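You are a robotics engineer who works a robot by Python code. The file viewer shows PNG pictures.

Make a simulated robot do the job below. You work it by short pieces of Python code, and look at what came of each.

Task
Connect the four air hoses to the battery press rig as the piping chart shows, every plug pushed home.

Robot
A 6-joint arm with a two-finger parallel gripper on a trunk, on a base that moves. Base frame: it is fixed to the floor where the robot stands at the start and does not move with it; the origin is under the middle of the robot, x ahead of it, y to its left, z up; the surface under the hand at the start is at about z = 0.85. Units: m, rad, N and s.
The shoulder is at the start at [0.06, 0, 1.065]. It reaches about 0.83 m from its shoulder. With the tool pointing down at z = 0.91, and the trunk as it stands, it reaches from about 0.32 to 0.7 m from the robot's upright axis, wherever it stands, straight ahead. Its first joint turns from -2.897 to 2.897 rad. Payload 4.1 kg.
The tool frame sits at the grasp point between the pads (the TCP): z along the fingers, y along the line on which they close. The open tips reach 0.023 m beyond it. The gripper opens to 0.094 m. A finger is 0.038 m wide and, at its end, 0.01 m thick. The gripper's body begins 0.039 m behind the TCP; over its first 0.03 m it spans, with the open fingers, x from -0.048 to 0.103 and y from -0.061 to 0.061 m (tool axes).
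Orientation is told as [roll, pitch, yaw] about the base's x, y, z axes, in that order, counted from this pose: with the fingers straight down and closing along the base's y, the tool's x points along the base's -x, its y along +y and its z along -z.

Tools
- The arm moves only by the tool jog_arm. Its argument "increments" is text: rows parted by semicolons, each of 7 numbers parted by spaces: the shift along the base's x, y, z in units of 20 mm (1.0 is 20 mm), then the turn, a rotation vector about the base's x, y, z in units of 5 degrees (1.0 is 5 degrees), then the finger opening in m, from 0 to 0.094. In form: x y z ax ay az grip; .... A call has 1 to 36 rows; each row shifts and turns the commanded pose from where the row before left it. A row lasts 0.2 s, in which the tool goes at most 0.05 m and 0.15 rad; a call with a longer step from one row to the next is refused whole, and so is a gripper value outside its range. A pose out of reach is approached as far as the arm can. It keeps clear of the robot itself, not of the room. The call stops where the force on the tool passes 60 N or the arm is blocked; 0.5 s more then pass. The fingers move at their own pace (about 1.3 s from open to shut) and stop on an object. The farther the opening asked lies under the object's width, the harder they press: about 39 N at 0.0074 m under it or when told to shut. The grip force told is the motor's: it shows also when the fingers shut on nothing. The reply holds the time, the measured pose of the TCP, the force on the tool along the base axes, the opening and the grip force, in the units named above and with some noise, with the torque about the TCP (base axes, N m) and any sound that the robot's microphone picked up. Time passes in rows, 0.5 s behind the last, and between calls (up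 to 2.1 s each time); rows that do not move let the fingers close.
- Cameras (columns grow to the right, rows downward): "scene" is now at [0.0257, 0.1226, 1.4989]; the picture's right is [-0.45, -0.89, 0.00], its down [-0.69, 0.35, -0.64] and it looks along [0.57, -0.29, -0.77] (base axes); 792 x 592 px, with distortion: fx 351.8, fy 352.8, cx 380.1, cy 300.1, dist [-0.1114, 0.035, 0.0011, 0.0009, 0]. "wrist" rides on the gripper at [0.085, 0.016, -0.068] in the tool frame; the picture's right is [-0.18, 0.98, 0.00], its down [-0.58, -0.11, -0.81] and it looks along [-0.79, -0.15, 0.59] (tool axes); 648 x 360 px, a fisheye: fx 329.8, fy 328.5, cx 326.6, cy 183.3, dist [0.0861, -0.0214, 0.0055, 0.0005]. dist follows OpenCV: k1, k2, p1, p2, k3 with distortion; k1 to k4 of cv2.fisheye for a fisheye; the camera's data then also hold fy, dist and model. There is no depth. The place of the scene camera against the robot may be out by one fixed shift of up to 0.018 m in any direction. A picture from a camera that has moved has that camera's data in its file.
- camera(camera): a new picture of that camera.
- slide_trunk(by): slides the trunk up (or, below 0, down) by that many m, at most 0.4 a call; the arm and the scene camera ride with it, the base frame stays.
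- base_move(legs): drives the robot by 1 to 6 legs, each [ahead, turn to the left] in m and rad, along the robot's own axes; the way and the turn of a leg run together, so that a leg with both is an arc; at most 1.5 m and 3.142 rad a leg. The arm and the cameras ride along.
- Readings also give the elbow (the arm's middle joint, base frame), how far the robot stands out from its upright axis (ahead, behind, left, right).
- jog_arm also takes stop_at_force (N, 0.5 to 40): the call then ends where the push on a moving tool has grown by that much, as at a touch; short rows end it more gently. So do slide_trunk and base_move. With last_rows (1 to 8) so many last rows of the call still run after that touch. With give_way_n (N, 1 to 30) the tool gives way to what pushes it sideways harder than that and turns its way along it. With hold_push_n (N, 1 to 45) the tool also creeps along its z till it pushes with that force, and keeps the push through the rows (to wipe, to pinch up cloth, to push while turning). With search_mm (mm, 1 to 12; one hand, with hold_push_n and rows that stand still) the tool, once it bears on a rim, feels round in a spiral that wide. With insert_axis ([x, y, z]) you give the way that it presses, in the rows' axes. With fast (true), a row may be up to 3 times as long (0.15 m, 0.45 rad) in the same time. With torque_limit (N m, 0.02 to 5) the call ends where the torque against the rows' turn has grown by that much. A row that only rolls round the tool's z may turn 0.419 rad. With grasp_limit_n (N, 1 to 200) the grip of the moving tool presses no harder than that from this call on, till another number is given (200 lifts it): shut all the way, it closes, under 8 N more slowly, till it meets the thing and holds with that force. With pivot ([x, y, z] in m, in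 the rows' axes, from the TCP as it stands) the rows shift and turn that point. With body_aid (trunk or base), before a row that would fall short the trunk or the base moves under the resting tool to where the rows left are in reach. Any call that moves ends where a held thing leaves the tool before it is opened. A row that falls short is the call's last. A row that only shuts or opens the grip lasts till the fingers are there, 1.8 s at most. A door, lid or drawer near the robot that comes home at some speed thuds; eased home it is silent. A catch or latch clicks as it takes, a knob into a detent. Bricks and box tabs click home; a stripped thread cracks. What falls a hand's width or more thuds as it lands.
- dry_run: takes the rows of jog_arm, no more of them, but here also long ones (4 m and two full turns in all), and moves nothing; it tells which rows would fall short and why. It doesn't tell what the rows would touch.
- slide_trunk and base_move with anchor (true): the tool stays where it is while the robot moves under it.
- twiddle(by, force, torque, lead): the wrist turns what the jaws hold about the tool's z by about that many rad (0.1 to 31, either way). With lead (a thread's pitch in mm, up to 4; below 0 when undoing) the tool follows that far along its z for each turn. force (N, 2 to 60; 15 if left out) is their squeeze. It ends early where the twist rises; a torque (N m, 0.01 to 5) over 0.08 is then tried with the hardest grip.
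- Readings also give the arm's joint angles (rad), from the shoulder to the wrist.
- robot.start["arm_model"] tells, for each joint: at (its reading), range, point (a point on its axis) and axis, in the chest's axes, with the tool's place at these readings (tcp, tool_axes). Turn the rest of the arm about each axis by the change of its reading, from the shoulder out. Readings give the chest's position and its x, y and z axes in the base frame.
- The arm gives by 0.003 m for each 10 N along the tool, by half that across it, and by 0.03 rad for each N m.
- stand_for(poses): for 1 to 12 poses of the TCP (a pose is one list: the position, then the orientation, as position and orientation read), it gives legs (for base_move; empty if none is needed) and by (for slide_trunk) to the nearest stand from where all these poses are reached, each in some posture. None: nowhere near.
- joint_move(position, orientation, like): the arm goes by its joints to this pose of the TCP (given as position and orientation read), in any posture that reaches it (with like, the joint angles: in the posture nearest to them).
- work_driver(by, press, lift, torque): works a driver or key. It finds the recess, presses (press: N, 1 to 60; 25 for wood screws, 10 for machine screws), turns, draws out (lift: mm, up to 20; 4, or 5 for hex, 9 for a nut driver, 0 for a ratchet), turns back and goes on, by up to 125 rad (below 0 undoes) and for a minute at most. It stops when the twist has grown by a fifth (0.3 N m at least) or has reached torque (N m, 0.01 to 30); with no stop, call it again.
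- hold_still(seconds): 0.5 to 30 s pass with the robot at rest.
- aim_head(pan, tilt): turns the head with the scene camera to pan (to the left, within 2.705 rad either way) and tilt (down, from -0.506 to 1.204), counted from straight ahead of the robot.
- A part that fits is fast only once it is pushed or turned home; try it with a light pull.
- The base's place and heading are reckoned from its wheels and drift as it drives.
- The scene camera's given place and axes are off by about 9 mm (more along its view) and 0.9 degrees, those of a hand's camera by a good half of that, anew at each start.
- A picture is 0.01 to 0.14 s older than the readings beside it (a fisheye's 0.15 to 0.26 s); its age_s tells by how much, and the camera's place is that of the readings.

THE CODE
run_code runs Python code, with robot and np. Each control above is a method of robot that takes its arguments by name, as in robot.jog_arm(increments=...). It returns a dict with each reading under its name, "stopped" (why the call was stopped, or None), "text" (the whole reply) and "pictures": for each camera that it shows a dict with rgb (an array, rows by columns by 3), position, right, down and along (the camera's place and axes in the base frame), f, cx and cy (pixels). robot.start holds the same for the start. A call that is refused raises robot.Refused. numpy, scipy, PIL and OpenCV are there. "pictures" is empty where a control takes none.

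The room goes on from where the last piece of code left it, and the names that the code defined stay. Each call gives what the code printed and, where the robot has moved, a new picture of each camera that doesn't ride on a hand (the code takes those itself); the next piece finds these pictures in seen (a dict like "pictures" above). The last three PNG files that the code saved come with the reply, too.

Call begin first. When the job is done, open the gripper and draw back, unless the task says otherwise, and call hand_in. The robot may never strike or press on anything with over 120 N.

Request:
begin()

```text
The code runs in /workdir/runs/start0.
clock: 0.0
position: [0.3188, -0.2674, 1.2428]
orientation: [0.0, 0.001, 0.0]
wrist_force: [0.2, 0.3, -0.3]
torque: [0.01, 0.01, 0.01]
finger_gap: 0.094
gripper_force: 0.0
joint angles: [0.801, 0.0, 0.0, 1.55, 0.0, 1.592, -0.801]
elbow: [0.0875, -0.0271, 1.3774]
trunk travel left (down, up): [-0.495, 0.095]
robot x, y, heading: [0.0015, 0.0022, 0.003]
stands out: [0.372, 0.255, 0.268, 0.328]
chest position: [0.0003, 0.0006, 1.0648]
chest axes: [[1.0, 0.0, 0.0], [0.0, 1.0, 0.0], [0.0, 0.0, 1.0]]
head pan, tilt: [-0.471, 0.88]
at 0 s; pictures: scene
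```

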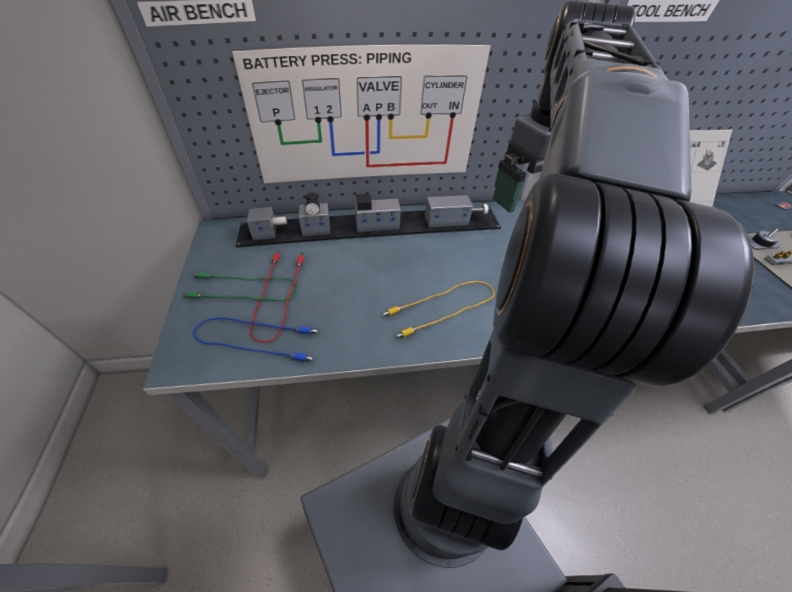

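```python
import numpy as np, cv2, json
from PIL import Image
print({k:v for k,v in robot.start.items() if k not in('pictures',)})
p=robot.start['pictures']
for k,v in p.items(): print(k,{a:b for a,b in v.items() if a!='rgb'})
im=p['scene']['rgb']
Image.fromarray(im[30:400,130:540]).resize((1640,1480),Image.LANCZOS).save('a.png')
w=robot.camera(camera='wrist')
print(w.keys())
print({a:b for a,b in w['pictures']['wrist'].items() if a!='rgb'})
Image.fromarray(w['pictures']['wrist']['rgb']).resize((1296,720),Image.LANCZOS).save('w.png')
```

```text
{'stopped': None, 'text': 'clock: 0.0\nposition: [0.3188, -0.2674, 1.2428]\norientation: [0.0, 0.001, 0.0]\nwrist_force: [0.2, 0.3, -0.3]\ntorque: [0.01, 0.01, 0.01]\nfinger_gap: 0.094\ngripper_force: 0.0\njoint angles: [0.801, 0.0, 0.0, 1.55, 0.0, 1.592, -0.801]\nelbow: [0.0875, -0.0271, 1.3774]\ntrunk travel left (down, up): [-0.495, 0.095]\nrobot x, y, heading: [0.0015, 0.0022, 0.003]\nstands out: [0.372, 0.255, 0.268, 0.328]\nchest position: [0.0003, 0.0006, 1.0648]\nchest axes: [[1.0, 0.0, 0.0], [0.0, 1.0, 0.0], [0.0, 0.0, 1.0]]\nhead pan, tilt: [-0.471, 0.88]', 'clock': 0.0, 'position': [0.3188, -0.2674, 1.2428], 'orientation': [0.0, 0.001, 0.0], 'wrist_force': [0.2, 0.3, -0.3], 'torque': [0.01, 0.01, 0.01], 'finger_gap': 0.094, 'gripper_force': 0.0, 'joint angles': [0.801, 0.0, 0.0, 1.55, 0.0, 1.592, -0.801], 'elbow': [0.0875, -0.0271, 1.3774], 'trunk travel left (down, up)': [-0.495, 0.095], 'robot x, y, heading': [0.0015, 0.0022, 0.003], 'stands out': [0.372, 0.255, 0.268, 0.328], 'chest position': [0.0003, 0.0006, 1.0648], 'chest axes': [[1.0, 0.0, 0.0], [0.0, 1.0, 0.0], [0.0, 0.0, 1.0]], 'head pan, tilt': [-0.471, 0.88], 'arm_model': {'at': [0.80093, -0.00052, 0.0, 1.5495, 0.0, 1.59244, -0.80093], 'range': [[-2.86234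, 2.86234], [-1.46608, 2.05949], [0.0, 0.0], [0.03491, 2.56563], [-2.86234, 2.86234], [-2.00713, 2.00713], [-3.00197, 3.00197]], 'point': [[0.06, 0.0, -0.1608], [0.06, 0.0, 0.0001], [0.06, 0.0, 0.0937], [0.0852, -0.0259, 0.3122], [0.1596, -0.1027, 0.3508], [0.319, -0.2672, 0.3558], [0.319, -0.2672, 0.2858]], 'axis': [[0.0, 0.0, -1.0], [0.718, 0.696, 0.0], [0.0, 0.0, 0.0], [0.718, 0.696, 0.0], [0.6958, -0.7179, 0.0217], [0.718, 0.696, 0.0], [0.0, 0.0, -1.0]], 'slides': [False, False, False, False, False, False, False], 'tcp': [0.319, -0.2672, 0.1788], 'tool_axes': [[-1.0, 0.0001, 0.0], [0.0001, 1.0, 0.0], [0.0, 0.0, -1.0]]}}
scene {'position': array([0.0257, 0.1226, 1.4989]), 'right': array([-0.4547, -0.8906,  0.    ]), 'down': array([-0.6859,  0.3502, -0.6379]), 'along': array([ 0.5682, -0.2901, -0.7701]), 'f': 351.8, 'cx': 380.1, 'cy': 300.1, 'fy': 352.8, 'dist': array([-0.1114,  0.035 ,  0.0011,  0.0009,  0.    ]), 'model': 'radial', 'age_s': 0.055}
wrist {'position': array([ 0.2327, -0.2507,  1.3119]), 'right': array([1.858e-01, 9.826e-01, 1.000e-04]), 'down': array([ 0.5809, -0.1099,  0.8065]), 'along': array([ 0.7925, -0.1497, -0.5912]), 'f': 329.8, 'cx': 326.6, 'cy': 183.3, 'fy': 328.5, 'dist': array([ 0.0861, -0.0214,  0.0055,  0.0005]), 'model': 'fisheye', 'age_s': 0.171}
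dict_keys(['stopped', 'text', 'taken', 'pictures'])
{'position': array([ 0.2327, -0.2507,  1.3119]), 'right': array([1.858e-01, 9.826e-01, 1.000e-04]), 'down': array([ 0.5809, -0.1099,  0.8065]), 'along': array([ 0.7925, -0.1497, -0.5912]), 'f': 329.8, 'cx': 326.6, 'cy': 183.3, 'fy': 328.5, 'dist': array([ 0.0861, -0.0214,  0.0055,  0.0005]), 'model': 'fisheye', 'age_s': 0.171}
at 0 s; pictures: a.png, w.png
```

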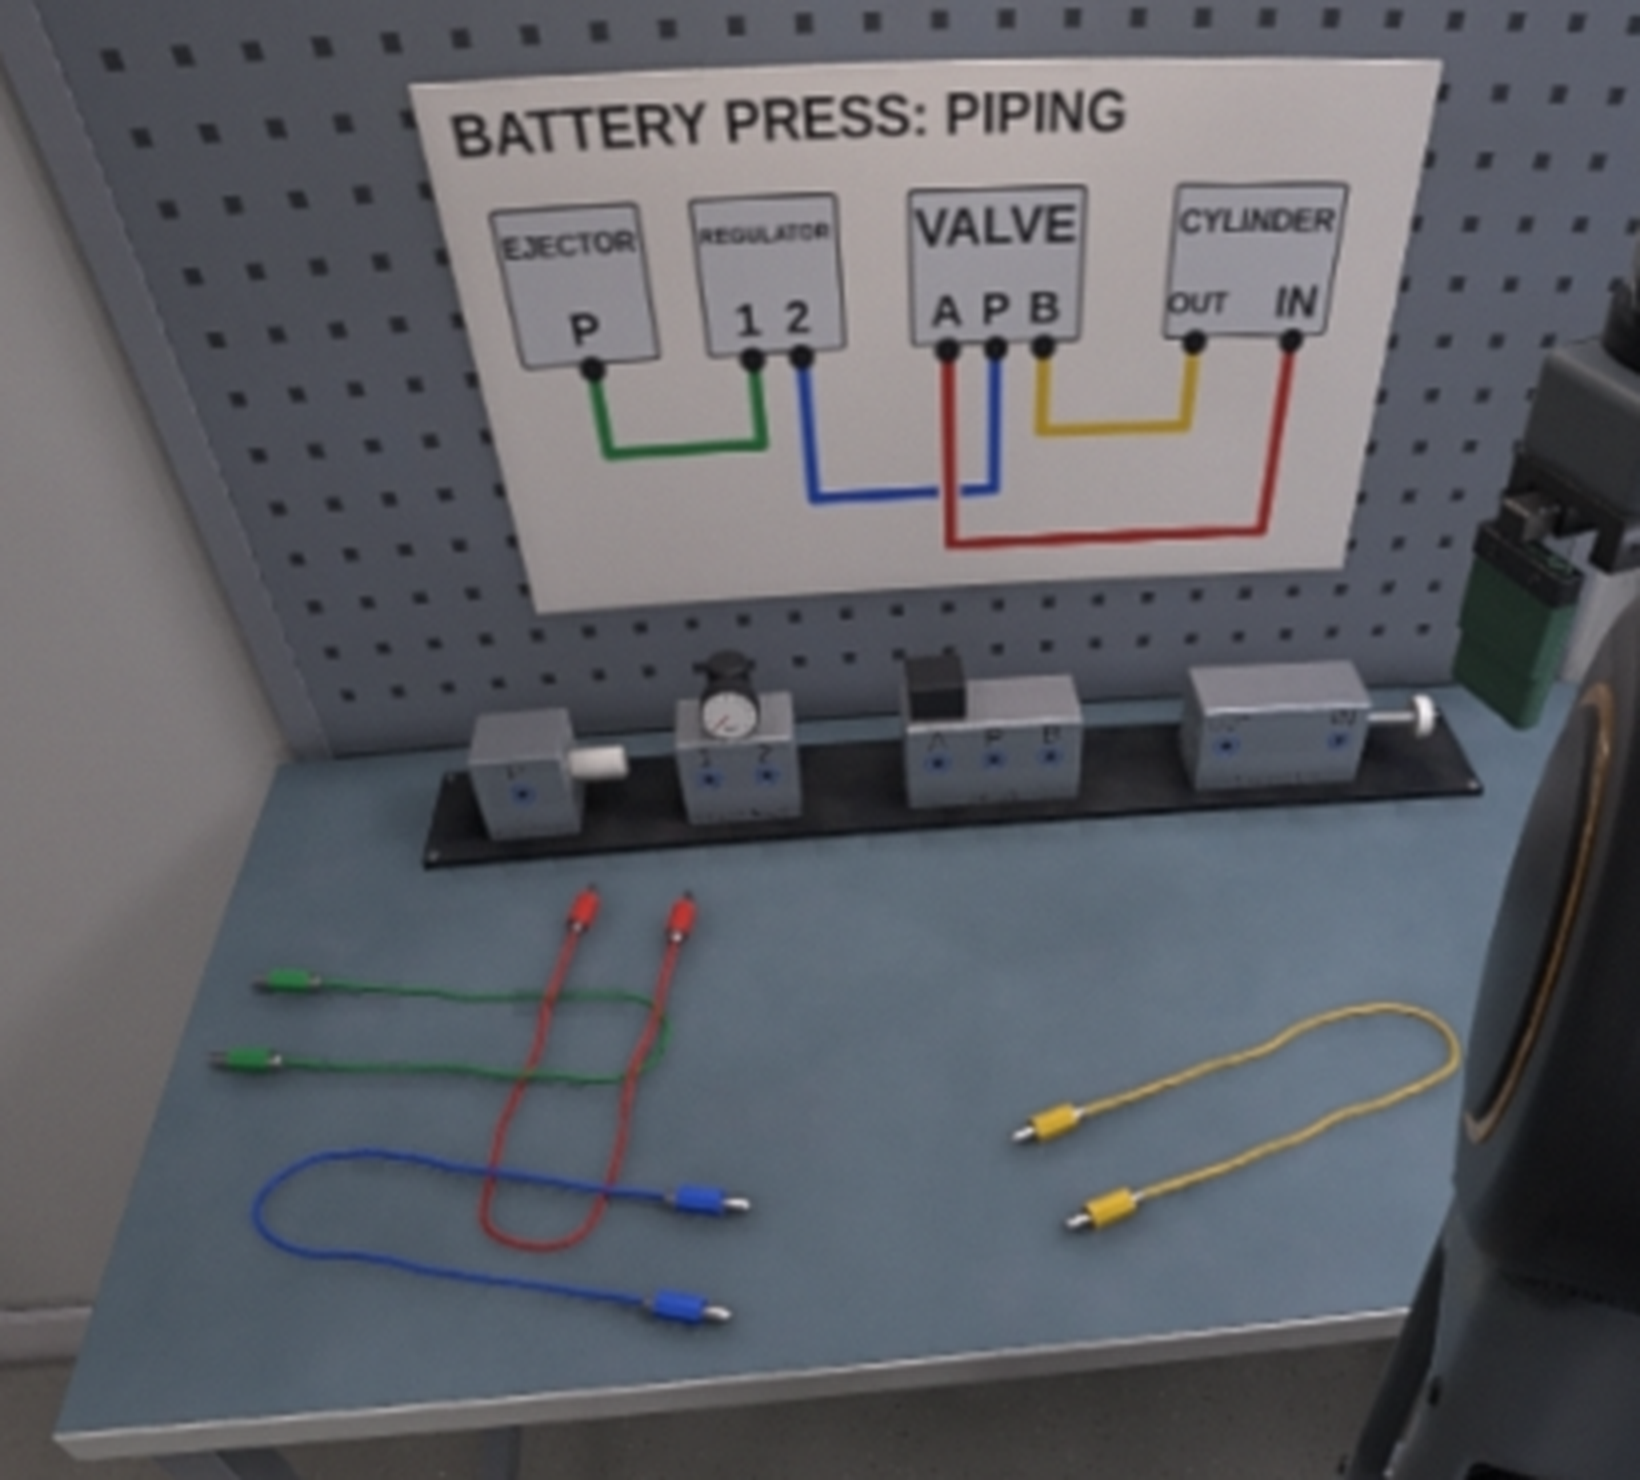

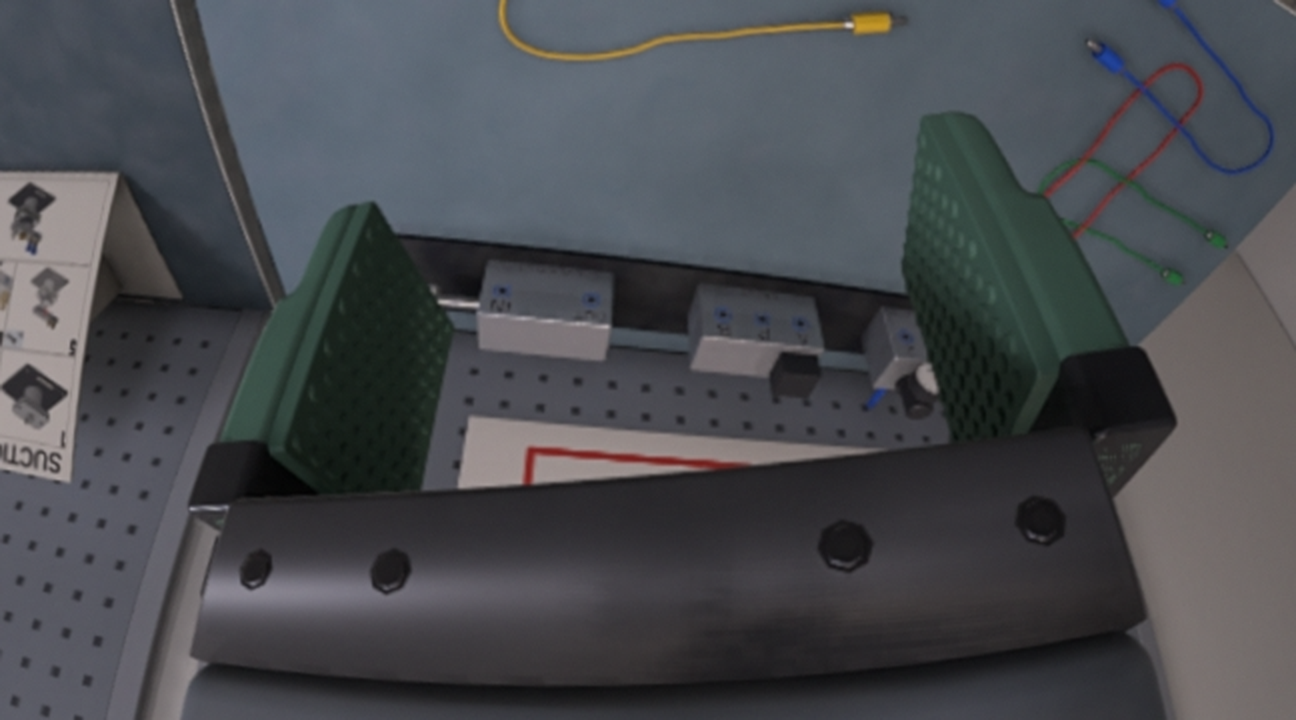

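```python
from scipy.spatial.transform import Rotation as Rot
def Kof(c): return np.array([[c['f'],0,c['cx']],[0,c['fy'],c['cy']],[0,0,1.]])
def camR(c):
    M=np.array([c['right'],c['down'],c['along']],float).T
    U,S,Vt=np.linalg.svd(M); return U@Vt
def norm_pts(c,uv):
    uv=np.array(uv,float).reshape(-1,1,2)
    if c['model']=='fisheye':
        n=cv2.fisheye.undistortPoints(uv,Kof(c),np.array(c['dist'],float))
    else:
        n=cv2.undistortPointsIter(uv,Kof(c),np.array(c['dist'],float),None,None,(3,100,1e-9))
    return n.reshape(-1,2)
def ray(c,uv):
    n=norm_pts(c,uv)[0]
    d=camR(c)@np.array([n[0],n[1],1.]); return np.array(c['position'],float),d/np.linalg.norm(d)
def onz(c,uv,z):
    o,d=ray(c,uv); return o+d*(z-o[2])/d[2]
def proj(c,P):
    P=np.array(P,float).reshape(-1,3)
    Q=(P-np.array(c['position']))@camR(c)
    if c['model']=='fisheye':
        r=np.hypot(Q[:,0],Q[:,1]); th=np.arctan2(r,Q[:,2]); k=c['dist']
        td=th*(1+k[0]*th**2+k[1]*th**4+k[2]*th**6+k[3]*th**8)
        s=td/np.maximum(r,1e-12)
        return np.c_[c['f']*Q[:,0]*s+c['cx'],c['fy']*Q[:,1]*s+c['cy']]
    uv,_=cv2.projectPoints(Q,np.zeros(3),np.zeros(3),Kof(c),np.array(c['dist'],float))
    return uv.reshape(-1,2)
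def tri(obs):
    A=np.zeros((3,3));b=np.zeros(3)
    for c,uv in obs:
        o,d=ray(c,uv); M=np.eye(3)-np.outer(d,d); A+=M;b+=M@o
    P=np.linalg.solve(A,b)
    return P,[np.round(proj(c,P)[0]-np.array(uv),1) for c,uv in obs]
np.set_printoptions(precision=4,suppress=True,linewidth=160)
S0=p['scene']; W0=w['pictures']['wrist']
def a2(u,v): return (130+(u+.5)/4-.5,30+(v+.5)/4-.5)
def w2(u,v): return ((u+.5)/2-.5,(v+.5)/2-.5)
for n,s,ww in [('IN',(1339,740),(501,290)),('OUT',(1227,746),(591,299)),('B',(1050,755),(722,314)),('P',(994,759),(762,318)),('A',(938,763),(800,323)),('2',(767,775),(906,336)),('yel',(1053,1122),(871,23)),('blue',(700,1200),(1108,58)),('g1',(291,980),(1173,276)),('g2',(248,1059),(1216,240))]:
    print(n,tri([(S0,a2(*s)),(W0,w2(*ww))]))
for n,s in [('fl',(55,1437)),('fr',(1408,1308)),('bl',(280,765)),('br',(1560,680)),('plate fl',(425,868)),('plate fr',(1482,793)),('r1',(585,908)),('r2',(682,917)),('g1',(291,980)),('g2',(248,1059)),('b1',(700,1200)),('b2',(678,1307)),('y1',(1053,1122)),('y2',(1111,1208))]:
    print(n,onz(S0,a2(*s),0.85))
```

```text
IN (array([ 0.674 , -0.49  ,  0.8646]), [array([-0.1, -0.2]), array([-0.1, -0.3])])
OUT (array([ 0.6918, -0.4001,  0.877 ]), [array([-0.1, -0.2]), array([-0.1, -0.3])])
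B (array([ 0.7314, -0.2759,  0.8836]), [array([-0., -0.]), array([-0., -0.])])
P (array([ 0.742 , -0.2369,  0.8861]), [array([0. , 0.1]), array([0. , 0.1])])
A (array([ 0.7542, -0.1991,  0.8879]), [array([-0., -0.]), array([-0., -0.])])
2 (array([ 0.7922, -0.0864,  0.8911]), [array([0. , 0.2]), array([0. , 0.2])])
yel (array([ 0.4591, -0.1326,  0.8552]), [array([0.3, 0.3]), array([0.2, 0.6])])
blue (array([0.4981, 0.0693, 0.8578]), [array([0.2, 0.4]), array([0.1, 0.6])])
g1 (array([0.7846, 0.2536, 0.8554]), [array([0.3, 0.9]), array([0.1, 1. ])])
g2 (array([0.7286, 0.2894, 0.8551]), [array([0.3, 0.6]), array([0.1, 0.7])])
fl [0.5161 0.424  0.85  ]
fr [ 0.2668 -0.2438  0.85  ]
bl [1.0386 0.2292 0.85  ]
br [ 0.675  -0.7169  0.85  ]
plate fl [0.8624 0.1507 0.85  ]
plate fr [ 0.5893 -0.5619  0.85  ]
r1 [0.7684 0.06   0.85  ]
r2 [0.729  0.0038 0.85  ]
g1 [0.7947 0.2551 0.85  ]
g2 [0.7366 0.291  0.85  ]
b1 [0.5051 0.0688 0.85  ]
b2 [0.4447 0.1026 0.85  ]
y1 [ 0.4638 -0.1346  0.85  ]
y2 [ 0.3956 -0.1346  0.85  ]
at 0 s; pictures: none, as the robot has not moved
```

```python
for z in (0.2,0.3,0.4,0.5): print(z,onz(S0,(302,497),z),onz(S0,(432,430),z),onz(S0,(335,591),z))
print('leg foot',onz(S0,(260,472),0),'wall base',onz(S0,(97,370),0),onz(S0,(10,570),0), 'other', onz(S0,(165,578),0.85), onz(S0,(712,408),0))
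r=robot.aim_head(pan=0.5,tilt=1.1)
c=robot.camera(camera='scene')['pictures']['scene']; Image.fromarray(c['rgb']).save('a.png'); Sa=c
r=robot.aim_head(pan=1.5,tilt=0.9)
c=robot.camera(camera='scene')['pictures']['scene']; Image.fromarray(c['rgb']).save('b.png'); Sb=c
r=robot.aim_head(pan=-0.1,tilt=1.0)
print(r['text'])
```

```text
0.2 [0.3402 0.2576 0.2   ] [ 0.3393 -0.2541  0.2   ] [0.0518 0.2602 0.2   ]
0.3 [0.316  0.2472 0.3   ] [ 0.3151 -0.2251  0.3   ] [0.0498 0.2496 0.3   ]
0.4 [0.2918 0.2368 0.4   ] [ 0.291  -0.1961  0.4   ] [0.0478 0.239  0.4   ]
0.5 [0.2675 0.2264 0.5   ] [ 0.2668 -0.1671  0.5   ] [0.0458 0.2284 0.5   ]
leg foot [0.5509 0.401  0.    ] wall base [1.3768 1.0386 0.    ] [0.6252 1.3031 0.    ] other [0.1657 0.4204 0.85  ] [-0.1642 -1.5365 -0.    ]
clock: 5.4
position: [0.3188, -0.2675, 1.2428]
orientation: [0.0, 0.001, 0.0]
wrist_force: [-0.4, 0.0, -0.5]
torque: [0.0, -0.01, -0.01]
finger_gap: 0.094
gripper_force: 0.1
joint angles: [0.801, 0.0, 0.0, 1.55, 0.0, 1.592, -0.801]
elbow: [0.0875, -0.0271, 1.3774]
trunk travel left (down, up): [-0.495, 0.095]
robot x, y, heading: [0.0015, 0.0022, 0.003]
stands out: [0.372, 0.255, 0.276, 0.328]
chest position: [0.0003, 0.0006, 1.0648]
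chest axes: [[1.0, 0.0, 0.0], [0.0, 1.0, 0.0], [0.0, 0.0, 1.0]]
head pan, tilt: [-0.099, 0.998]
at 5 s; pictures: scene, a.png, b.png
```

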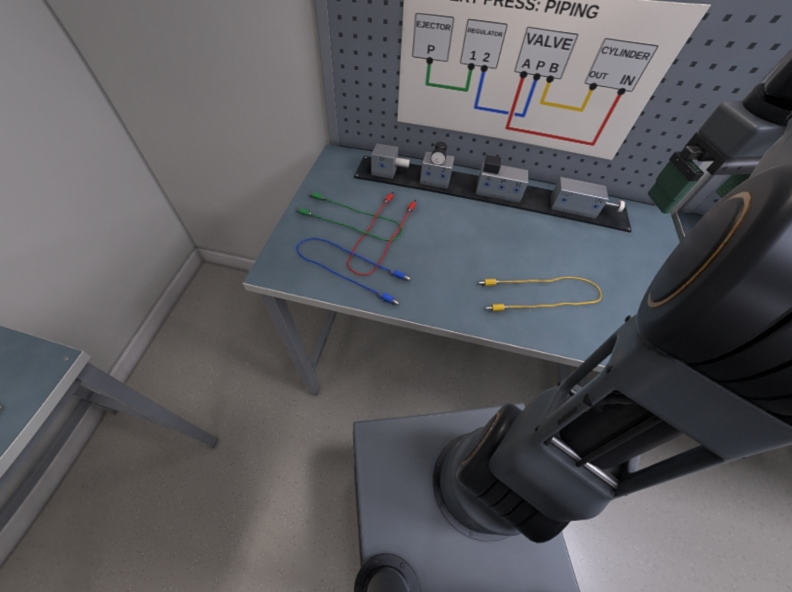

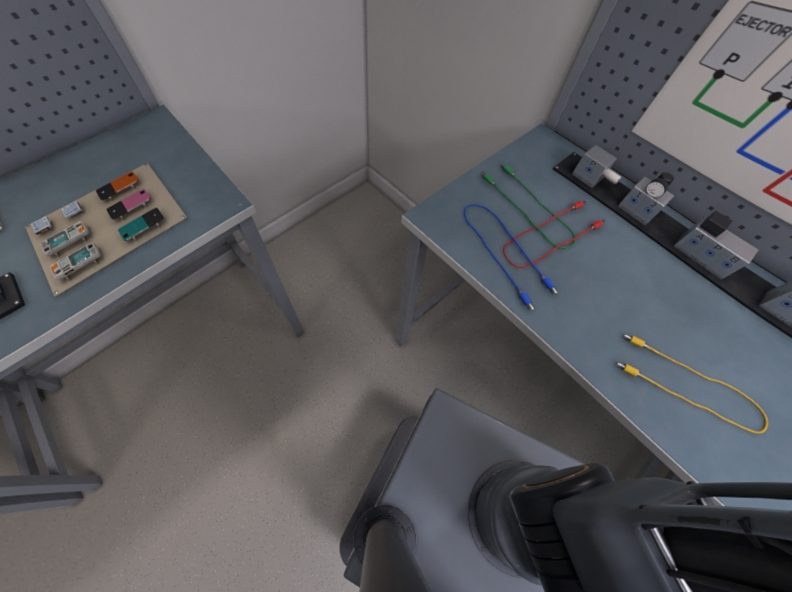

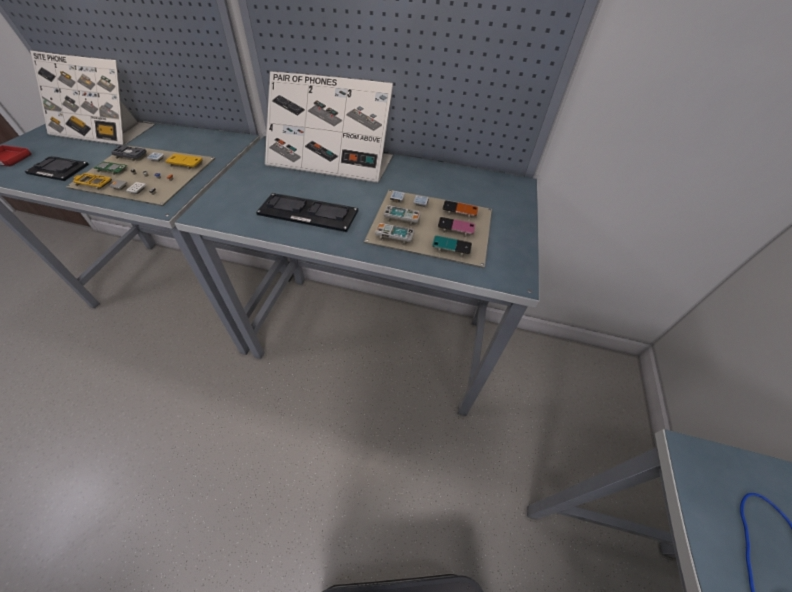

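```python
Sc=seen['scene']
print(Sc['position'],Sa['position'],S0['position'])
for z in (0.6,0.65,0.7,0.75,0.8,0.85):
    print(z,'ring L',onz(Sc,(434,485),z),'ring bottom',onz(Sc,(487,542),z),'corner',onz(Sc,(354,422),z),'right edge',onz(Sc,(572,560),z),'front',onz(Sc,(480,408),z))
for z in (0.1,0.2,0.3): print(z,onz(Sa,(410,418),z),onz(Sa,(340,555),z))
print(onz(Sb,(538,301),0.85),onz(Sb,(174,222),0.85),onz(Sb,(465,412),0),onz(Sb,(532,513),0))
print(robot.stand_for(poses=[[0.72,-0.19,0.9,0,0,-0.357],[0.85,0.08,0.9,0,0,-0.357],[0.64,-0.47,0.9,0,0,-0.357],[0.445,0.10,0.875,0,0,-1.9],[0.79,0.255,0.875,0,0,1.2]]))
```

```text
[0.026  0.1578 1.488 ] [0.0076 0.2035 1.4797] [0.0257 0.1226 1.4989]
0.6 ring L [0.0821 0.028  0.6   ] ring bottom [-0.045  -0.0672  0.6   ] corner [0.2448 0.2011 0.6   ] right edge [-0.1019 -0.2419  0.6   ] front [ 0.2459 -0.1198  0.6   ]
0.65 ring L [0.0789 0.0353 0.65  ] ring bottom [-0.041  -0.0545  0.65  ] corner [0.2325 0.1987 0.65  ] right edge [-0.0947 -0.2194  0.65  ] front [ 0.2335 -0.1041  0.65  ]
0.7 ring L [0.0757 0.0426 0.7   ] ring bottom [-0.037  -0.0418  0.7   ] corner [0.2201 0.1962 0.7   ] right edge [-0.0875 -0.1969  0.7   ] front [ 0.2212 -0.0885  0.7   ]
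0.75 ring L [0.0726 0.0499 0.75  ] ring bottom [-0.033  -0.0292  0.75  ] corner [0.2078 0.1938 0.75  ] right edge [-0.0803 -0.1744  0.75  ] front [ 0.2088 -0.0729  0.75  ]
0.8 ring L [0.0694 0.0572 0.8   ] ring bottom [-0.029  -0.0165  0.8   ] corner [0.1955 0.1914 0.8   ] right edge [-0.0731 -0.1519  0.8   ] front [ 0.1964 -0.0572  0.8   ]
0.85 ring L [0.0663 0.0645 0.85  ] ring bottom [-0.025  -0.0038  0.85  ] corner [0.1832 0.1889 0.85  ] right edge [-0.0659 -0.1294  0.85  ] front [ 0.184  -0.0416  0.85  ]
0.1 [0.2391 0.2008 0.1   ] [-0.277   0.2015  0.1   ]
0.2 [0.2223 0.201  0.2   ] [-0.2563  0.2016  0.2   ]
0.3 [0.2056 0.2012 0.3   ] [-0.2357  0.2018  0.3   ]
[0.3596 0.7404 0.85  ] [-0.611  1.112  0.85 ] [0.3589 0.7902 0.    ] [0.5343 0.3713 0.    ]
{'stopped': None, 'text': 'legs: [[0.0, -0.197], [0.3824, 0.0], [0.0, 0.197]]\nby: -0.2', 'legs': [[0.0, -0.197], [0.3824, 0.0], [0.0, 0.197]], 'by': -0.2, 'pictures': {}}
at 5 s; pictures: scene
```

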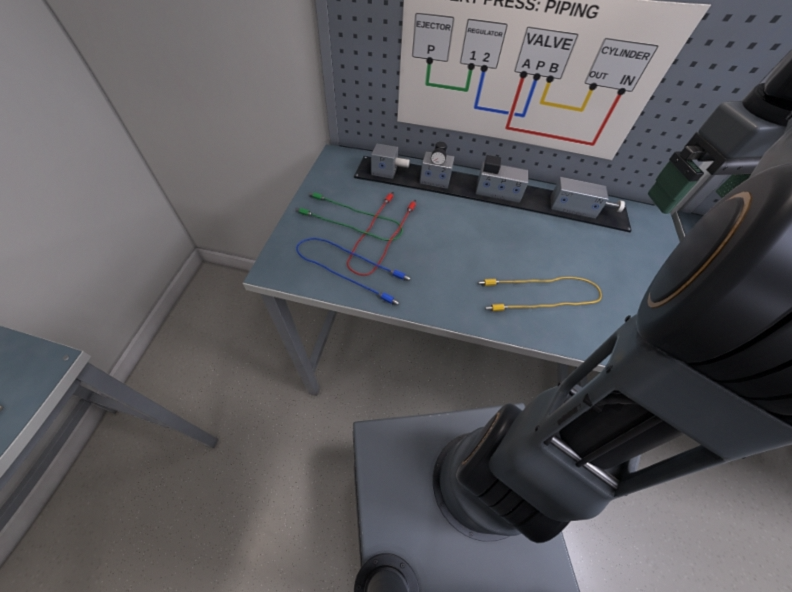

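```python
r=robot.base_move(legs=[[0,1.21],[0.10,0],[0,-1.57]])
print(r['text'])
r=robot.aim_head(pan=0.0,tilt=0.95)
```

```text
clock: 13.2
position: [0.2282, -0.2761, 1.2433]
orientation: [0.0, -0.001, -0.39]
wrist_force: [-0.2, -0.5, -0.7]
torque: [0.03, 0.0, 0.01]
finger_gap: 0.094
gripper_force: 0.1
joint angles: [0.801, 0.0, 0.0, 1.55, 0.0, 1.592, -0.801]
elbow: [0.1019, 0.0349, 1.3783]
trunk travel left (down, up): [-0.495, 0.095]
robot x, y, heading: [0.0317, 0.0915, -0.39]
stands out: [0.372, 0.259, 0.276, 0.328]
chest position: [0.0319, 0.0909, 1.065]
chest axes: [[0.9261, -0.3773, 0.0], [0.3773, 0.9261, 0.0], [0.0001, 0.0, 1.0]]
head pan, tilt: [-0.099, 0.998]
at 14 s; pictures: scene
```

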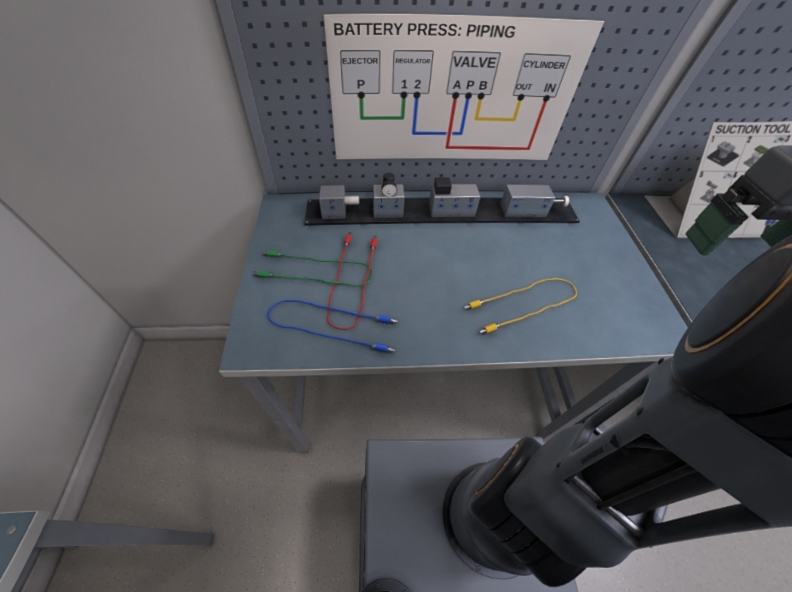

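```python
c=seen['scene']
a=onz(c,(221,370),0.85);b=onz(c,(665,355),0.85)
d=(a-b)/np.linalg.norm(a-b); n=np.array([d[1],-d[0],0]); print(a,b,'normal yaw',np.arctan2(n[1],n[0]))
o=np.array([0.0317,0.0915,0.85]); print('edge dist',(a-o)@n,'plate',(onz(c,(368,440),0.85)-o)@n,(onz(c,(520,438),0.85)-o)@n)
a2_=onz(c,(305,225),0.85);b2_=onz(c,(580,223),0.85);d=(a2_-b2_);print(np.arctan2(-d[0],d[1]))
```

```text
[0.511  0.4233 0.85  ] [ 0.1878 -0.45    0.85  ] normal yaw -0.35444938623597994
edge dist 0.3343129572800647 plate 0.19367066221749665 0.1851093151507533
-0.36301418848371714
at 14 s; pictures: none, as the robot has not moved
```

```python
r=robot.base_move(legs=[[0,0.03],[0.09,0]],stop_at_force=10)
print(r['text'])
```

```text
clock: 17.3
position: [0.3232, -0.3023, 1.2427]
orientation: [0.0, 0.001, -0.356]
wrist_force: [0.8, 0.0, -0.1]
torque: [0.04, 0.03, 0.02]
finger_gap: 0.094
gripper_force: 0.0
joint angles: [0.801, 0.0, 0.0, 1.55, 0.0, 1.592, -0.801]
elbow: [0.1887, 0.0057, 1.3778]
trunk travel left (down, up): [-0.495, 0.095]
robot x, y, heading: [0.1143, 0.0596, -0.353]
stands out: [0.372, 0.263, 0.276, 0.328]
chest position: [0.1187, 0.06, 1.0647]
chest axes: [[0.9373, -0.3486, -0.0001], [0.3486, 0.9373, 0.0], [0.0001, 0.0, 1.0]]
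head pan, tilt: [0.002, 0.949]
at 17 s; pictures: scene
```

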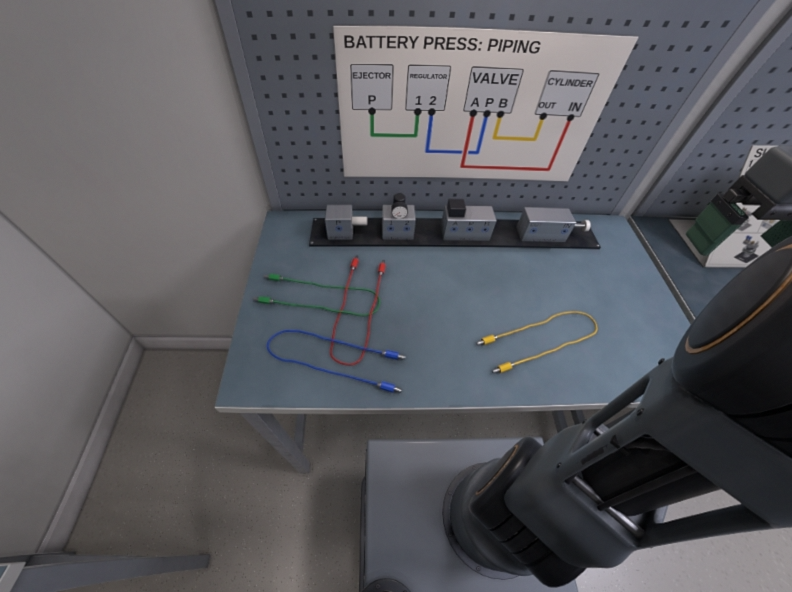

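```python
import pickle,time
YB=-0.357; OB=np.array([0.1187,0.06,0]); RB=Rot.from_euler('z',YB).as_matrix()
R0=np.diag([-1.,1,-1])
def toB(p): return RB.T@(np.array(p,float)-OB)
def frB(p): return RB@np.array(p,float)+OB
def ori(yaw=0,tilt=0,roll=0):
    return Rot.from_euler('xyz',[roll,-tilt,yaw],degrees=True).as_matrix()@R0
st={'grip':0.094}
def upd(r):
    if 'position' in r:
        st['r']=r; st['p']=toB(r['position']); st['R']=RB.T@Rot.from_euler('xyz',r['orientation']).as_matrix()@R0
        st['F']=RB.T@np.array(r['wrist_force']); st['T']=RB.T@np.array(r['torque'])
    return r
def ytr(R=None):
    R=st['R'] if R is None else R
    e=Rot.from_matrix(R@R0).as_euler('xyz',degrees=True); return np.array([e[2],-e[1],e[0]])
def show(tag=''):
    r=st['r']; print(tag,'p',st['p'],'yaw,tilt,roll',np.round(ytr(),1),'F',np.round(st['F'],1),'T',np.round(st['T'],2),'gap',r['finger_gap'],'gf',r['gripper_force'],'stop',r['stopped'])
    known=('clock','position','orientation','wrist_force','torque','finger_gap','gripper_force','joint angles','elbow','trunk travel','robot x','stands out','chest','head pan')
    for l in r['text'].split('\n'):
        if not l.startswith(known): print('   >>',l)
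def rowstr(dp,dr,g):
    a=RB@np.array(dp,float)/0.02; b=RB@np.array(dr,float)/np.radians(5)
    return ' '.join('%.4f'%x for x in (*a,*b,g))
def mkrows(p0,R0_,p1,R1,g,step=0.03,astep=0.1):
    dp=np.array(p1)-p0; dr=Rot.from_matrix(R1@R0_.T).as_rotvec()
    n=max(1,int(np.ceil(max(np.linalg.norm(dp)/step,np.linalg.norm(dr)/astep))))
    return [rowstr(dp/n,dr/n,g)]*n
def jog(rows,**kw):
    return upd(robot.jog_arm(increments='; '.join(rows),**kw))
def goto(p=None,R=None,g=None,step=0.03,astep=0.1,fix=0,quiet=False,**kw):
    if g is not None: st['grip']=g
    p=st['p'] if p is None else np.array(p,float); R=st['R'] if R is None else R
    rows=mkrows(st['p'],st['R'],p,R,st['grip'],step,astep)
    while rows:
        r=jog(rows[:36],**kw); rows=rows[36:]
        if r['stopped']: break
    for i in range(fix):
        if r['stopped']: break
        e=np.linalg.norm(p-st['p']); a=Rot.from_matrix(R@st['R'].T).magnitude()
        if e<0.0004 and a<0.004: break
        r=jog(mkrows(st['p'],st['R'],p,R,st['grip'],step,astep),**kw)
    if not quiet or r['stopped']: show()
    return r
def rel(dp,g=None,step=0.03,quiet=False,**kw):
    if g is not None: st['grip']=g
    dp=np.array(dp,float); n=max(1,int(np.ceil(np.linalg.norm(dp)/step)))
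    r=jog([rowstr(dp/n,[0,0,0],st['grip'])]*n,**kw)
    if not quiet or r['stopped']: show()
    return r
def dry(wps):
    rows=[];p,R=st['p'],st['R']
    for p1,R1 in wps:
        rows+=mkrows(p,R,p1,R1,st['grip'],10,10); p,R=np.array(p1,float),R1
    return robot.dry_run(increments='; '.join(rows))['text']
def camB(c):
    c=dict(c); c['position']=toB(c['position'])
    for k in('right','down','along'): c[k]=RB.T@np.array(c[k])
    return c
def cam(name='wrist'):
    c=camB(robot.camera(camera=name)['pictures'][name]); c['p']=st['p'].copy(); c['R']=st['R'].copy(); return c
def save(c,fn,box=None,s=2,marks=None,grid=None):
    im=c['rgb'] if isinstance(c,dict) else c
    if box is None: box=(0,0,im.shape[1],im.shape[0])
    x0,y0,x1,y1=[int(x) for x in box]
    x0=max(x0,0);y0=max(y0,0)
    o=np.array(Image.fromarray(im[y0:y1,x0:x1]).resize(((min(x1,im.shape[1])-x0)*s,(min(y1,im.shape[0])-y0)*s),Image.BICUBIC))
    if marks is not None:
        for u,v in np.array(marks).reshape(-1,2):
            cv2.drawMarker(o,(int(round((u-x0+.5)*s-.5)),int(round((v-y0+.5)*s-.5))),(255,0,255),cv2.MARKER_CROSS,9,1)
    if grid:
        for u in range((x0//grid+1)*grid,x1,grid):
            X=int((u-x0+.5)*s); cv2.line(o,(X,0),(X,8),(255,255,0),1); cv2.putText(o,str(u),(X-12,20),0,0.4,(255,255,0),1)
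        for v in range((y0//grid+1)*grid,y1,grid):
            Y=int((v-y0+.5)*s); cv2.line(o,(0,Y),(8,Y),(255,255,0),1); cv2.putText(o,str(v),(10,Y+4),0,0.4,(255,255,0),1)
    Image.fromarray(o).save(fn)
upd(r); show()
S1=camB(seen['scene'])
for n,uv,z in [('ejP',(338,229),.888),('1',(392,228),.888),('2',(407,228),.888),('A',(456,229),.888),('P',(471,229),.888),('B',(485,229),.888),('OUT',(534,231),.888),('IN',(566,231),.888),('r1',(354,263),.857),('r2',(381,268),.857),('g1',(274,277),.857),('g2',(264,299),.857),('b1',(392,354),.857),('b2',(387,386),.857),('y1',(488,340),.857),('y2',(505,367),.857)]:
    print(n,onz(S1,uv,z))
print(dry([([0.45,-0.1,1.1],ori(0,0)),([0.58,-0.06,1.0],ori(0,20))]))
goto([0.45,-0.1,1.12],ori(0,0))
W1=cam(); save(W1,'w.png')
```

```text
p [ 0.3182 -0.268   1.2427] yaw,tilt,roll [ 0.1 -0.1  0. ] F [ 0.7  0.3 -0.1] T [0.03 0.04 0.02] gap 0.094 gf 0.0 stop None
ejP [0.6778 0.2727 0.888 ]
1 [0.6813 0.1383 0.888 ]
2 [0.6815 0.101  0.888 ]
A [ 0.6793 -0.0215  0.888 ]
P [ 0.68   -0.0595  0.888 ]
B [ 0.6807 -0.0953  0.888 ]
OUT [ 0.6766 -0.2211  0.888 ]
IN [ 0.6792 -0.307   0.888 ]
r1 [0.5926 0.2305 0.857 ]
r2 [0.5769 0.1655 0.857 ]
g1 [0.5495 0.4178 0.857 ]
g2 [0.4858 0.4292 0.857 ]
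b1 [0.3508 0.1432 0.857 ]
b2 [0.2831 0.1539 0.857 ]
y1 [ 0.3824 -0.0567  0.857 ]
y2 [ 0.3212 -0.0807  0.857 ]
every row is in reach
 p [ 0.4509 -0.0978  1.1232] yaw,tilt,roll [ 0.1 -0.2 -0.1] F [0.2 0.8 0. ] T [ 0.01 -0.01  0.  ] gap 0.094 gf 0.0 stop None
   >> joints allow a turn about the tool's z of: [3.142, -2.618]
at 19 s; pictures: scene, w.png
```

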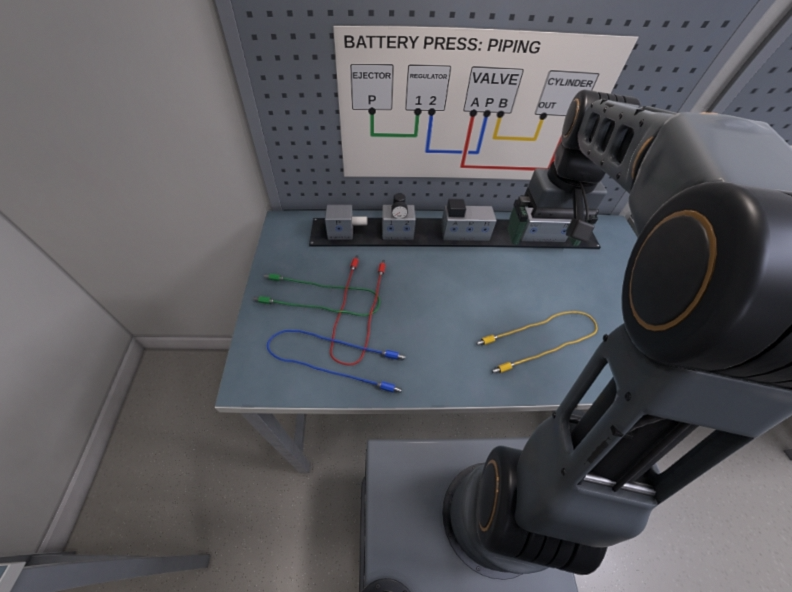

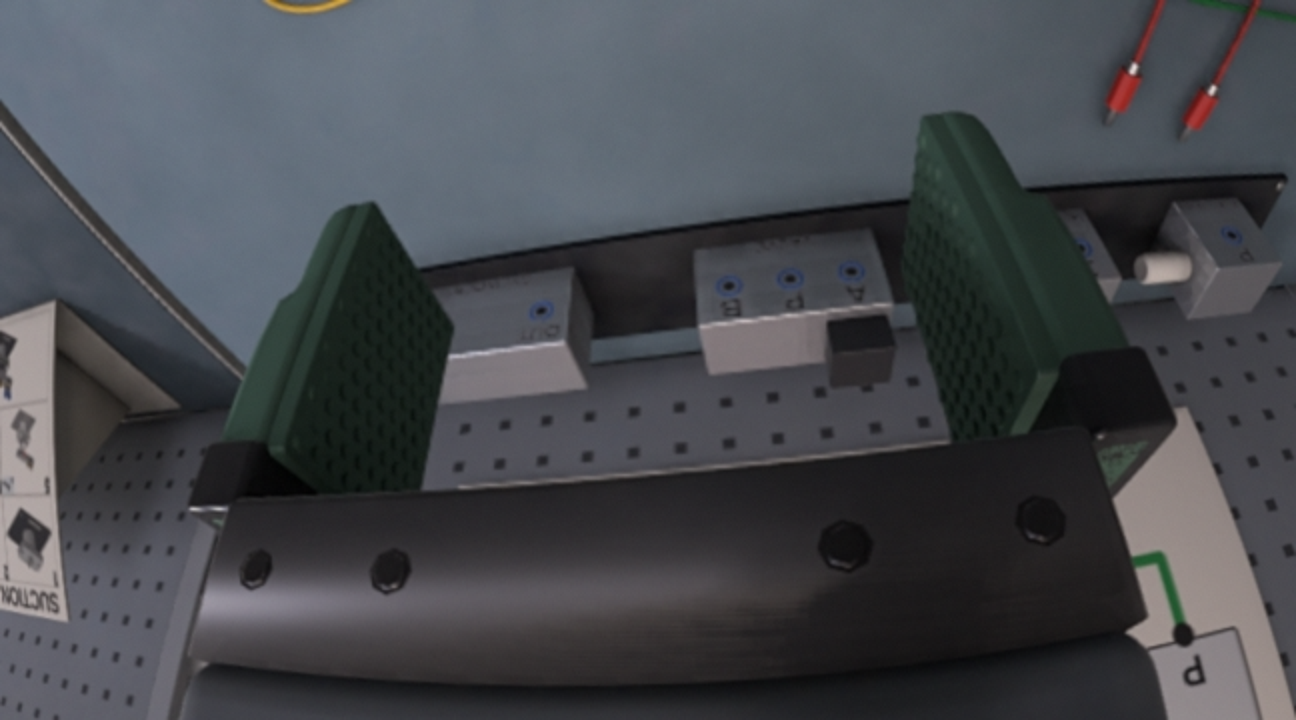

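```python
views={}
def still(): 
    return upd(robot.hold_still(seconds=0.5))
def look(name,p,R,**kw):
    goto(p,R,fix=1,quiet=True,**kw); still(); show(name); c=cam(); views[name]=c; return c
print(dry([([0.60,-0.06,0.96],ori(0,15)),([0.60,-0.27,0.96],ori(0,15)),([0.60,0.27,0.96],ori(0,15))]))
look('v0',[0.60,-0.06,0.95],ori(0,15))
save(views['v0'],'a.png',s=2,grid=50)
look('c0',[0.60,-0.265,0.95],ori(0,15))
save(views['c0'],'b.png',s=2,grid=50)
```

```text
every row is in reach
v0 p [ 0.5991 -0.0596  0.9497] yaw,tilt,roll [-0.1 15.2 -0.1] F [-0.3  0.2 -0.8] T [-0.01  0.01 -0.01] gap 0.094 gf 0.1 stop None
   >> mean force: [0.37, -0.07, 0.06]
c0 p [ 0.6009 -0.2652  0.9493] yaw,tilt,roll [-0.1 15.1  0.1] F [1.2 0.3 0. ] T [-0.02  0.    0.03] gap 0.094 gf 0.1 stop None
   >> mean force: [0.14, -0.17, -0.15]
at 25 s; pictures: scene, a.png, b.png
```

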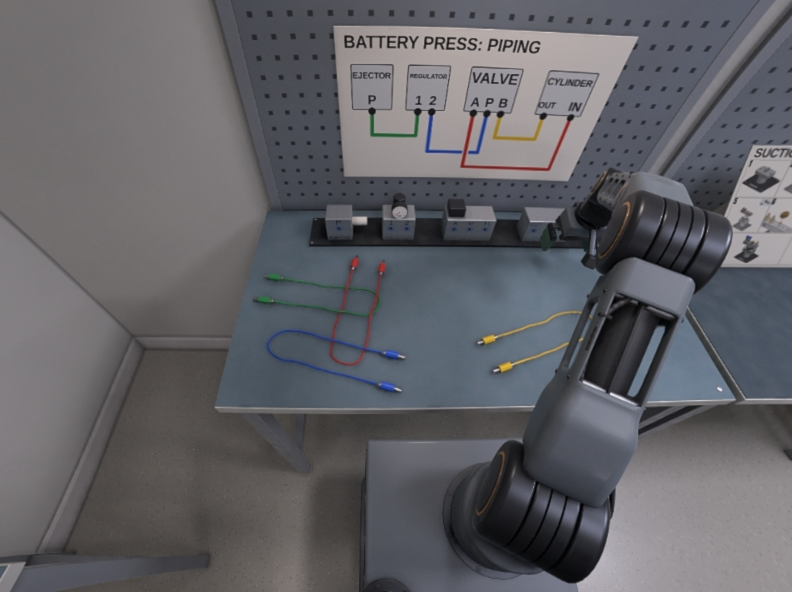

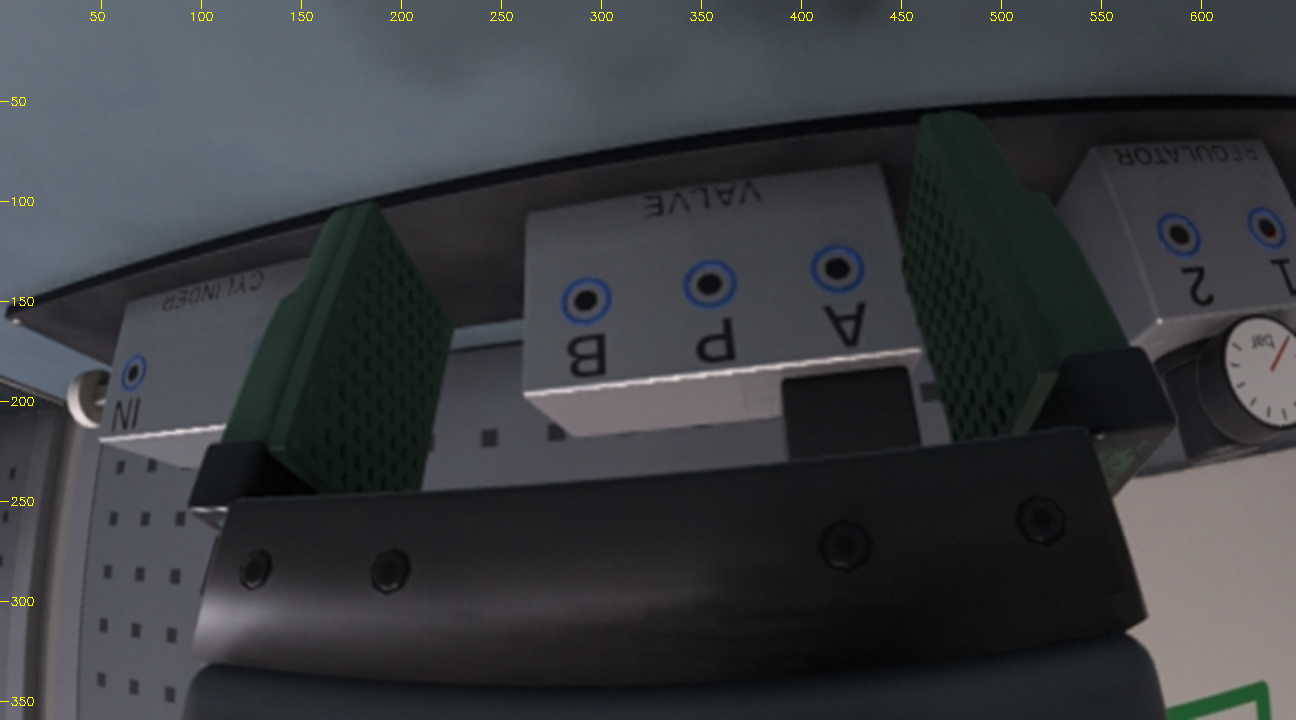

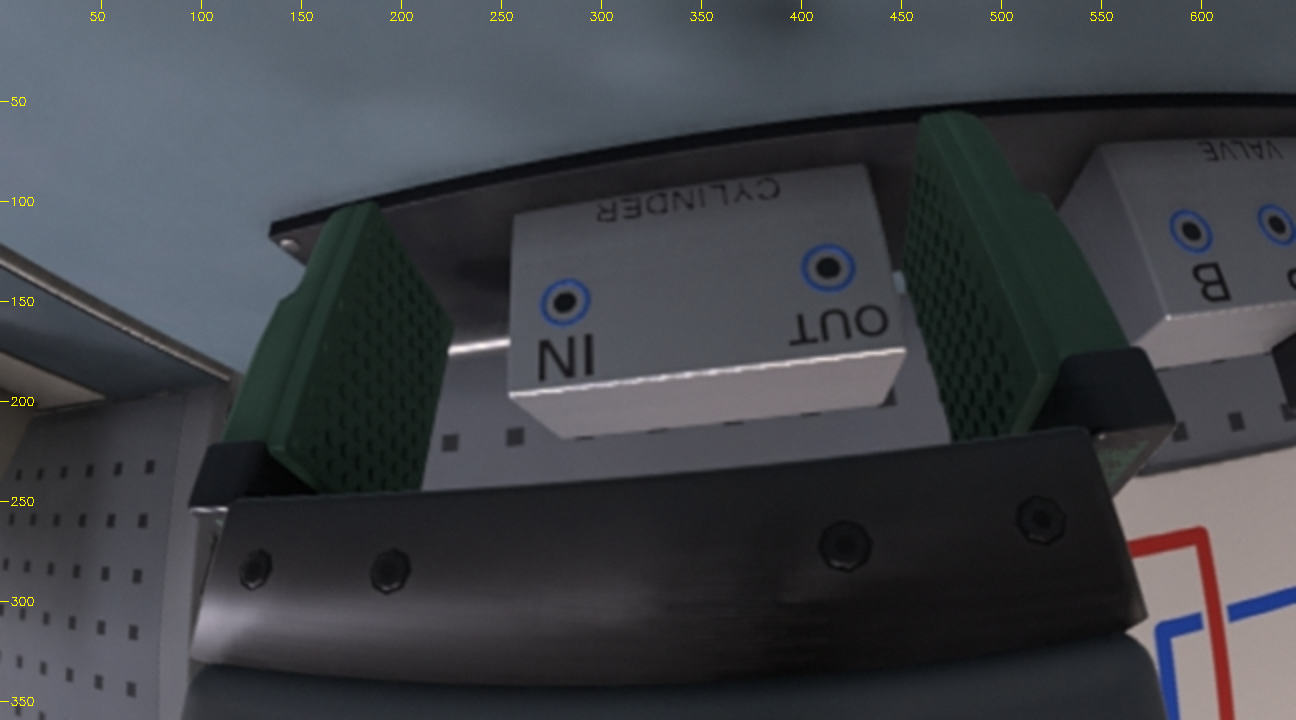

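```python
look('c1',[0.625,-0.265,0.92],ori(0,15))
look('c2',[0.60,-0.20,0.93],ori(-25,5))
look('v1',[0.625,-0.06,0.92],ori(0,15))
look('v2',[0.60,-0.10,0.93],ori(25,10))
look('v3',[0.60,-0.02,0.93],ori(-25,10))
look('v4',[0.60,-0.06,0.96],ori(0,-5))
look('v5',[0.60,-0.06,0.95],ori(0,28))
look('v6',[0.60,-0.06,0.94],ori(0,10,20))
look('v7',[0.60,-0.06,0.94],ori(0,10,-20))
look('r0',[0.60,0.12,0.95],ori(0,15))
look('r1',[0.625,0.12,0.92],ori(0,15))
look('r2',[0.59,0.08,0.93],ori(25,10))
look('e0',[0.60,0.27,0.95],ori(0,15))
look('e1',[0.625,0.27,0.92],ori(0,15))
look('e2',[0.59,0.22,0.93],ori(25,10))
ims=[views[k]['rgb'] for k in ['v1','v2','v4','v6','r0','r1','e0','e2']]
Image.fromarray(np.vstack([np.hstack(ims[i:i+2]) for i in range(0,8,2)])).save('a.png')
```

```text
c1 p [ 0.6251 -0.2655  0.9198] yaw,tilt,roll [ 0.5 14.7 -0.2] F [0.5 0.4 0.2] T [-0.02 -0.03 -0.01] gap 0.094 gf 0.2 stop None
   >> mean force: [-0.04, -0.06, 0.24]
c2 p [ 0.6001 -0.2015  0.9268] yaw,tilt,roll [-25.    5.    0.1] F [-0.1  0.1 -0.1] T [0.01 0.03 0.02] gap 0.094 gf 0.0 stop None
   >> mean force: [0.04, 0.45, 0.37]
v1 p [ 0.6249 -0.0606  0.9196] yaw,tilt,roll [-0.  15.2 -0. ] F [ 0.  -0.1  0.5] T [ 0.    0.   -0.02] gap 0.094 gf 0.1 stop None
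   >> mean force: [0.34, -0.05, -0.06]
v2 p [ 0.5998 -0.1002  0.9293] yaw,tilt,roll [25.  10.3 -0.2] F [0.4 0.  0.2] T [-0.02  0.02 -0.01] gap 0.094 gf 0.1 stop None
   >> mean force: [0.38, -0.03, -0.26]
v3 p [ 0.6007 -0.0199  0.9301] yaw,tilt,roll [-24.7   9.7   0.3] F [-0.6 -1.  -0.2] T [ 0.01 -0.01 -0.02] gap 0.094 gf 0.0 stop None
   >> mean force: [-0.01, -0.37, 0.23]
v4 p [ 0.6005 -0.0601  0.9595] yaw,tilt,roll [ 0.1 -4.7 -0.1] F [-0.4  0.1 -0.1] T [-0.01  0.01  0.02] gap 0.094 gf 0.0 stop None
   >> mean force: [0.05, -0.1, 0.15]
v5 p [ 0.6006 -0.0594  0.9523] yaw,tilt,roll [ 0.1 28.   0.1] F [-0.1 -0.1  0.2] T [-0.02 -0.06  0.01] gap 0.094 gf 0.1 stop None
   >> mean force: [-0.04, 0.13, 0.66]
v6 p [ 0.6004 -0.058   0.9405] yaw,tilt,roll [ 0.   9.9 19.9] F [-0.8 -0.6  0.1] T [-0.02  0.   -0.03] gap 0.094 gf 0.2 stop None
   >> mean force: [0.46, -0.03, -0.22]
v7 p [ 0.6011 -0.0587  0.939 ] yaw,tilt,roll [ -0.3  10.1 -20.2] F [-0.2 -0.2  0.8] T [ 0.02 -0.02 -0.04] gap 0.094 gf 0.1 stop None
   >> mean force: [0.0, -0.2, 0.33]
r0 p [0.6009 0.118  0.9497] yaw,tilt,roll [ 0.2 15.3  0.1] F [-0.2  1.   0.1] T [-0.01  0.01 -0.04] gap 0.094 gf 0.0 stop None
   >> mean force: [-0.08, 0.02, 0.16]
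r1 p [0.6247 0.1198 0.9209] yaw,tilt,roll [ 0.2 15.4  0.1] F [ 1.  -0.2 -0.3] T [-0.04  0.01  0.04] gap 0.094 gf 0.0 stop None
   >> mean force: [-0.25, 0.02, -0.04]
r2 p [0.5889 0.0802 0.9311] yaw,tilt,roll [25.   9.5 -0.4] F [-0.1 -0.4  0.1] T [0.01 0.01 0.  ] gap 0.094 gf 0.1 stop None
   >> mean force: [0.21, 0.28, -0.03]
e0 p [0.5997 0.2691 0.9494] yaw,tilt,roll [-0.1 14.8 -0.1] F [0.1 0.7 0. ] T [ 0.02  0.02 -0.01] gap 0.094 gf 0.0 stop None
   >> mean force: [0.05, 0.08, -0.03]
e1 p [0.6237 0.2697 0.9207] yaw,tilt,roll [ 0.  15.3 -0.2] F [-0.7  0.2  1.1] T [ 0.01  0.   -0.01] gap 0.094 gf 0.1 stop None
   >> mean force: [0.02, 0.07, -0.21]
e2 p [0.5892 0.2206 0.9286] yaw,tilt,roll [25.2  9.9 -0.3] F [ 0.7 -0.3 -0.3] T [ 0.01  0.03 -0.01] gap 0.094 gf 0.1 stop None
   >> mean force: [0.26, -0.33, -0.06]
at 63 s; pictures: scene, a.png
```

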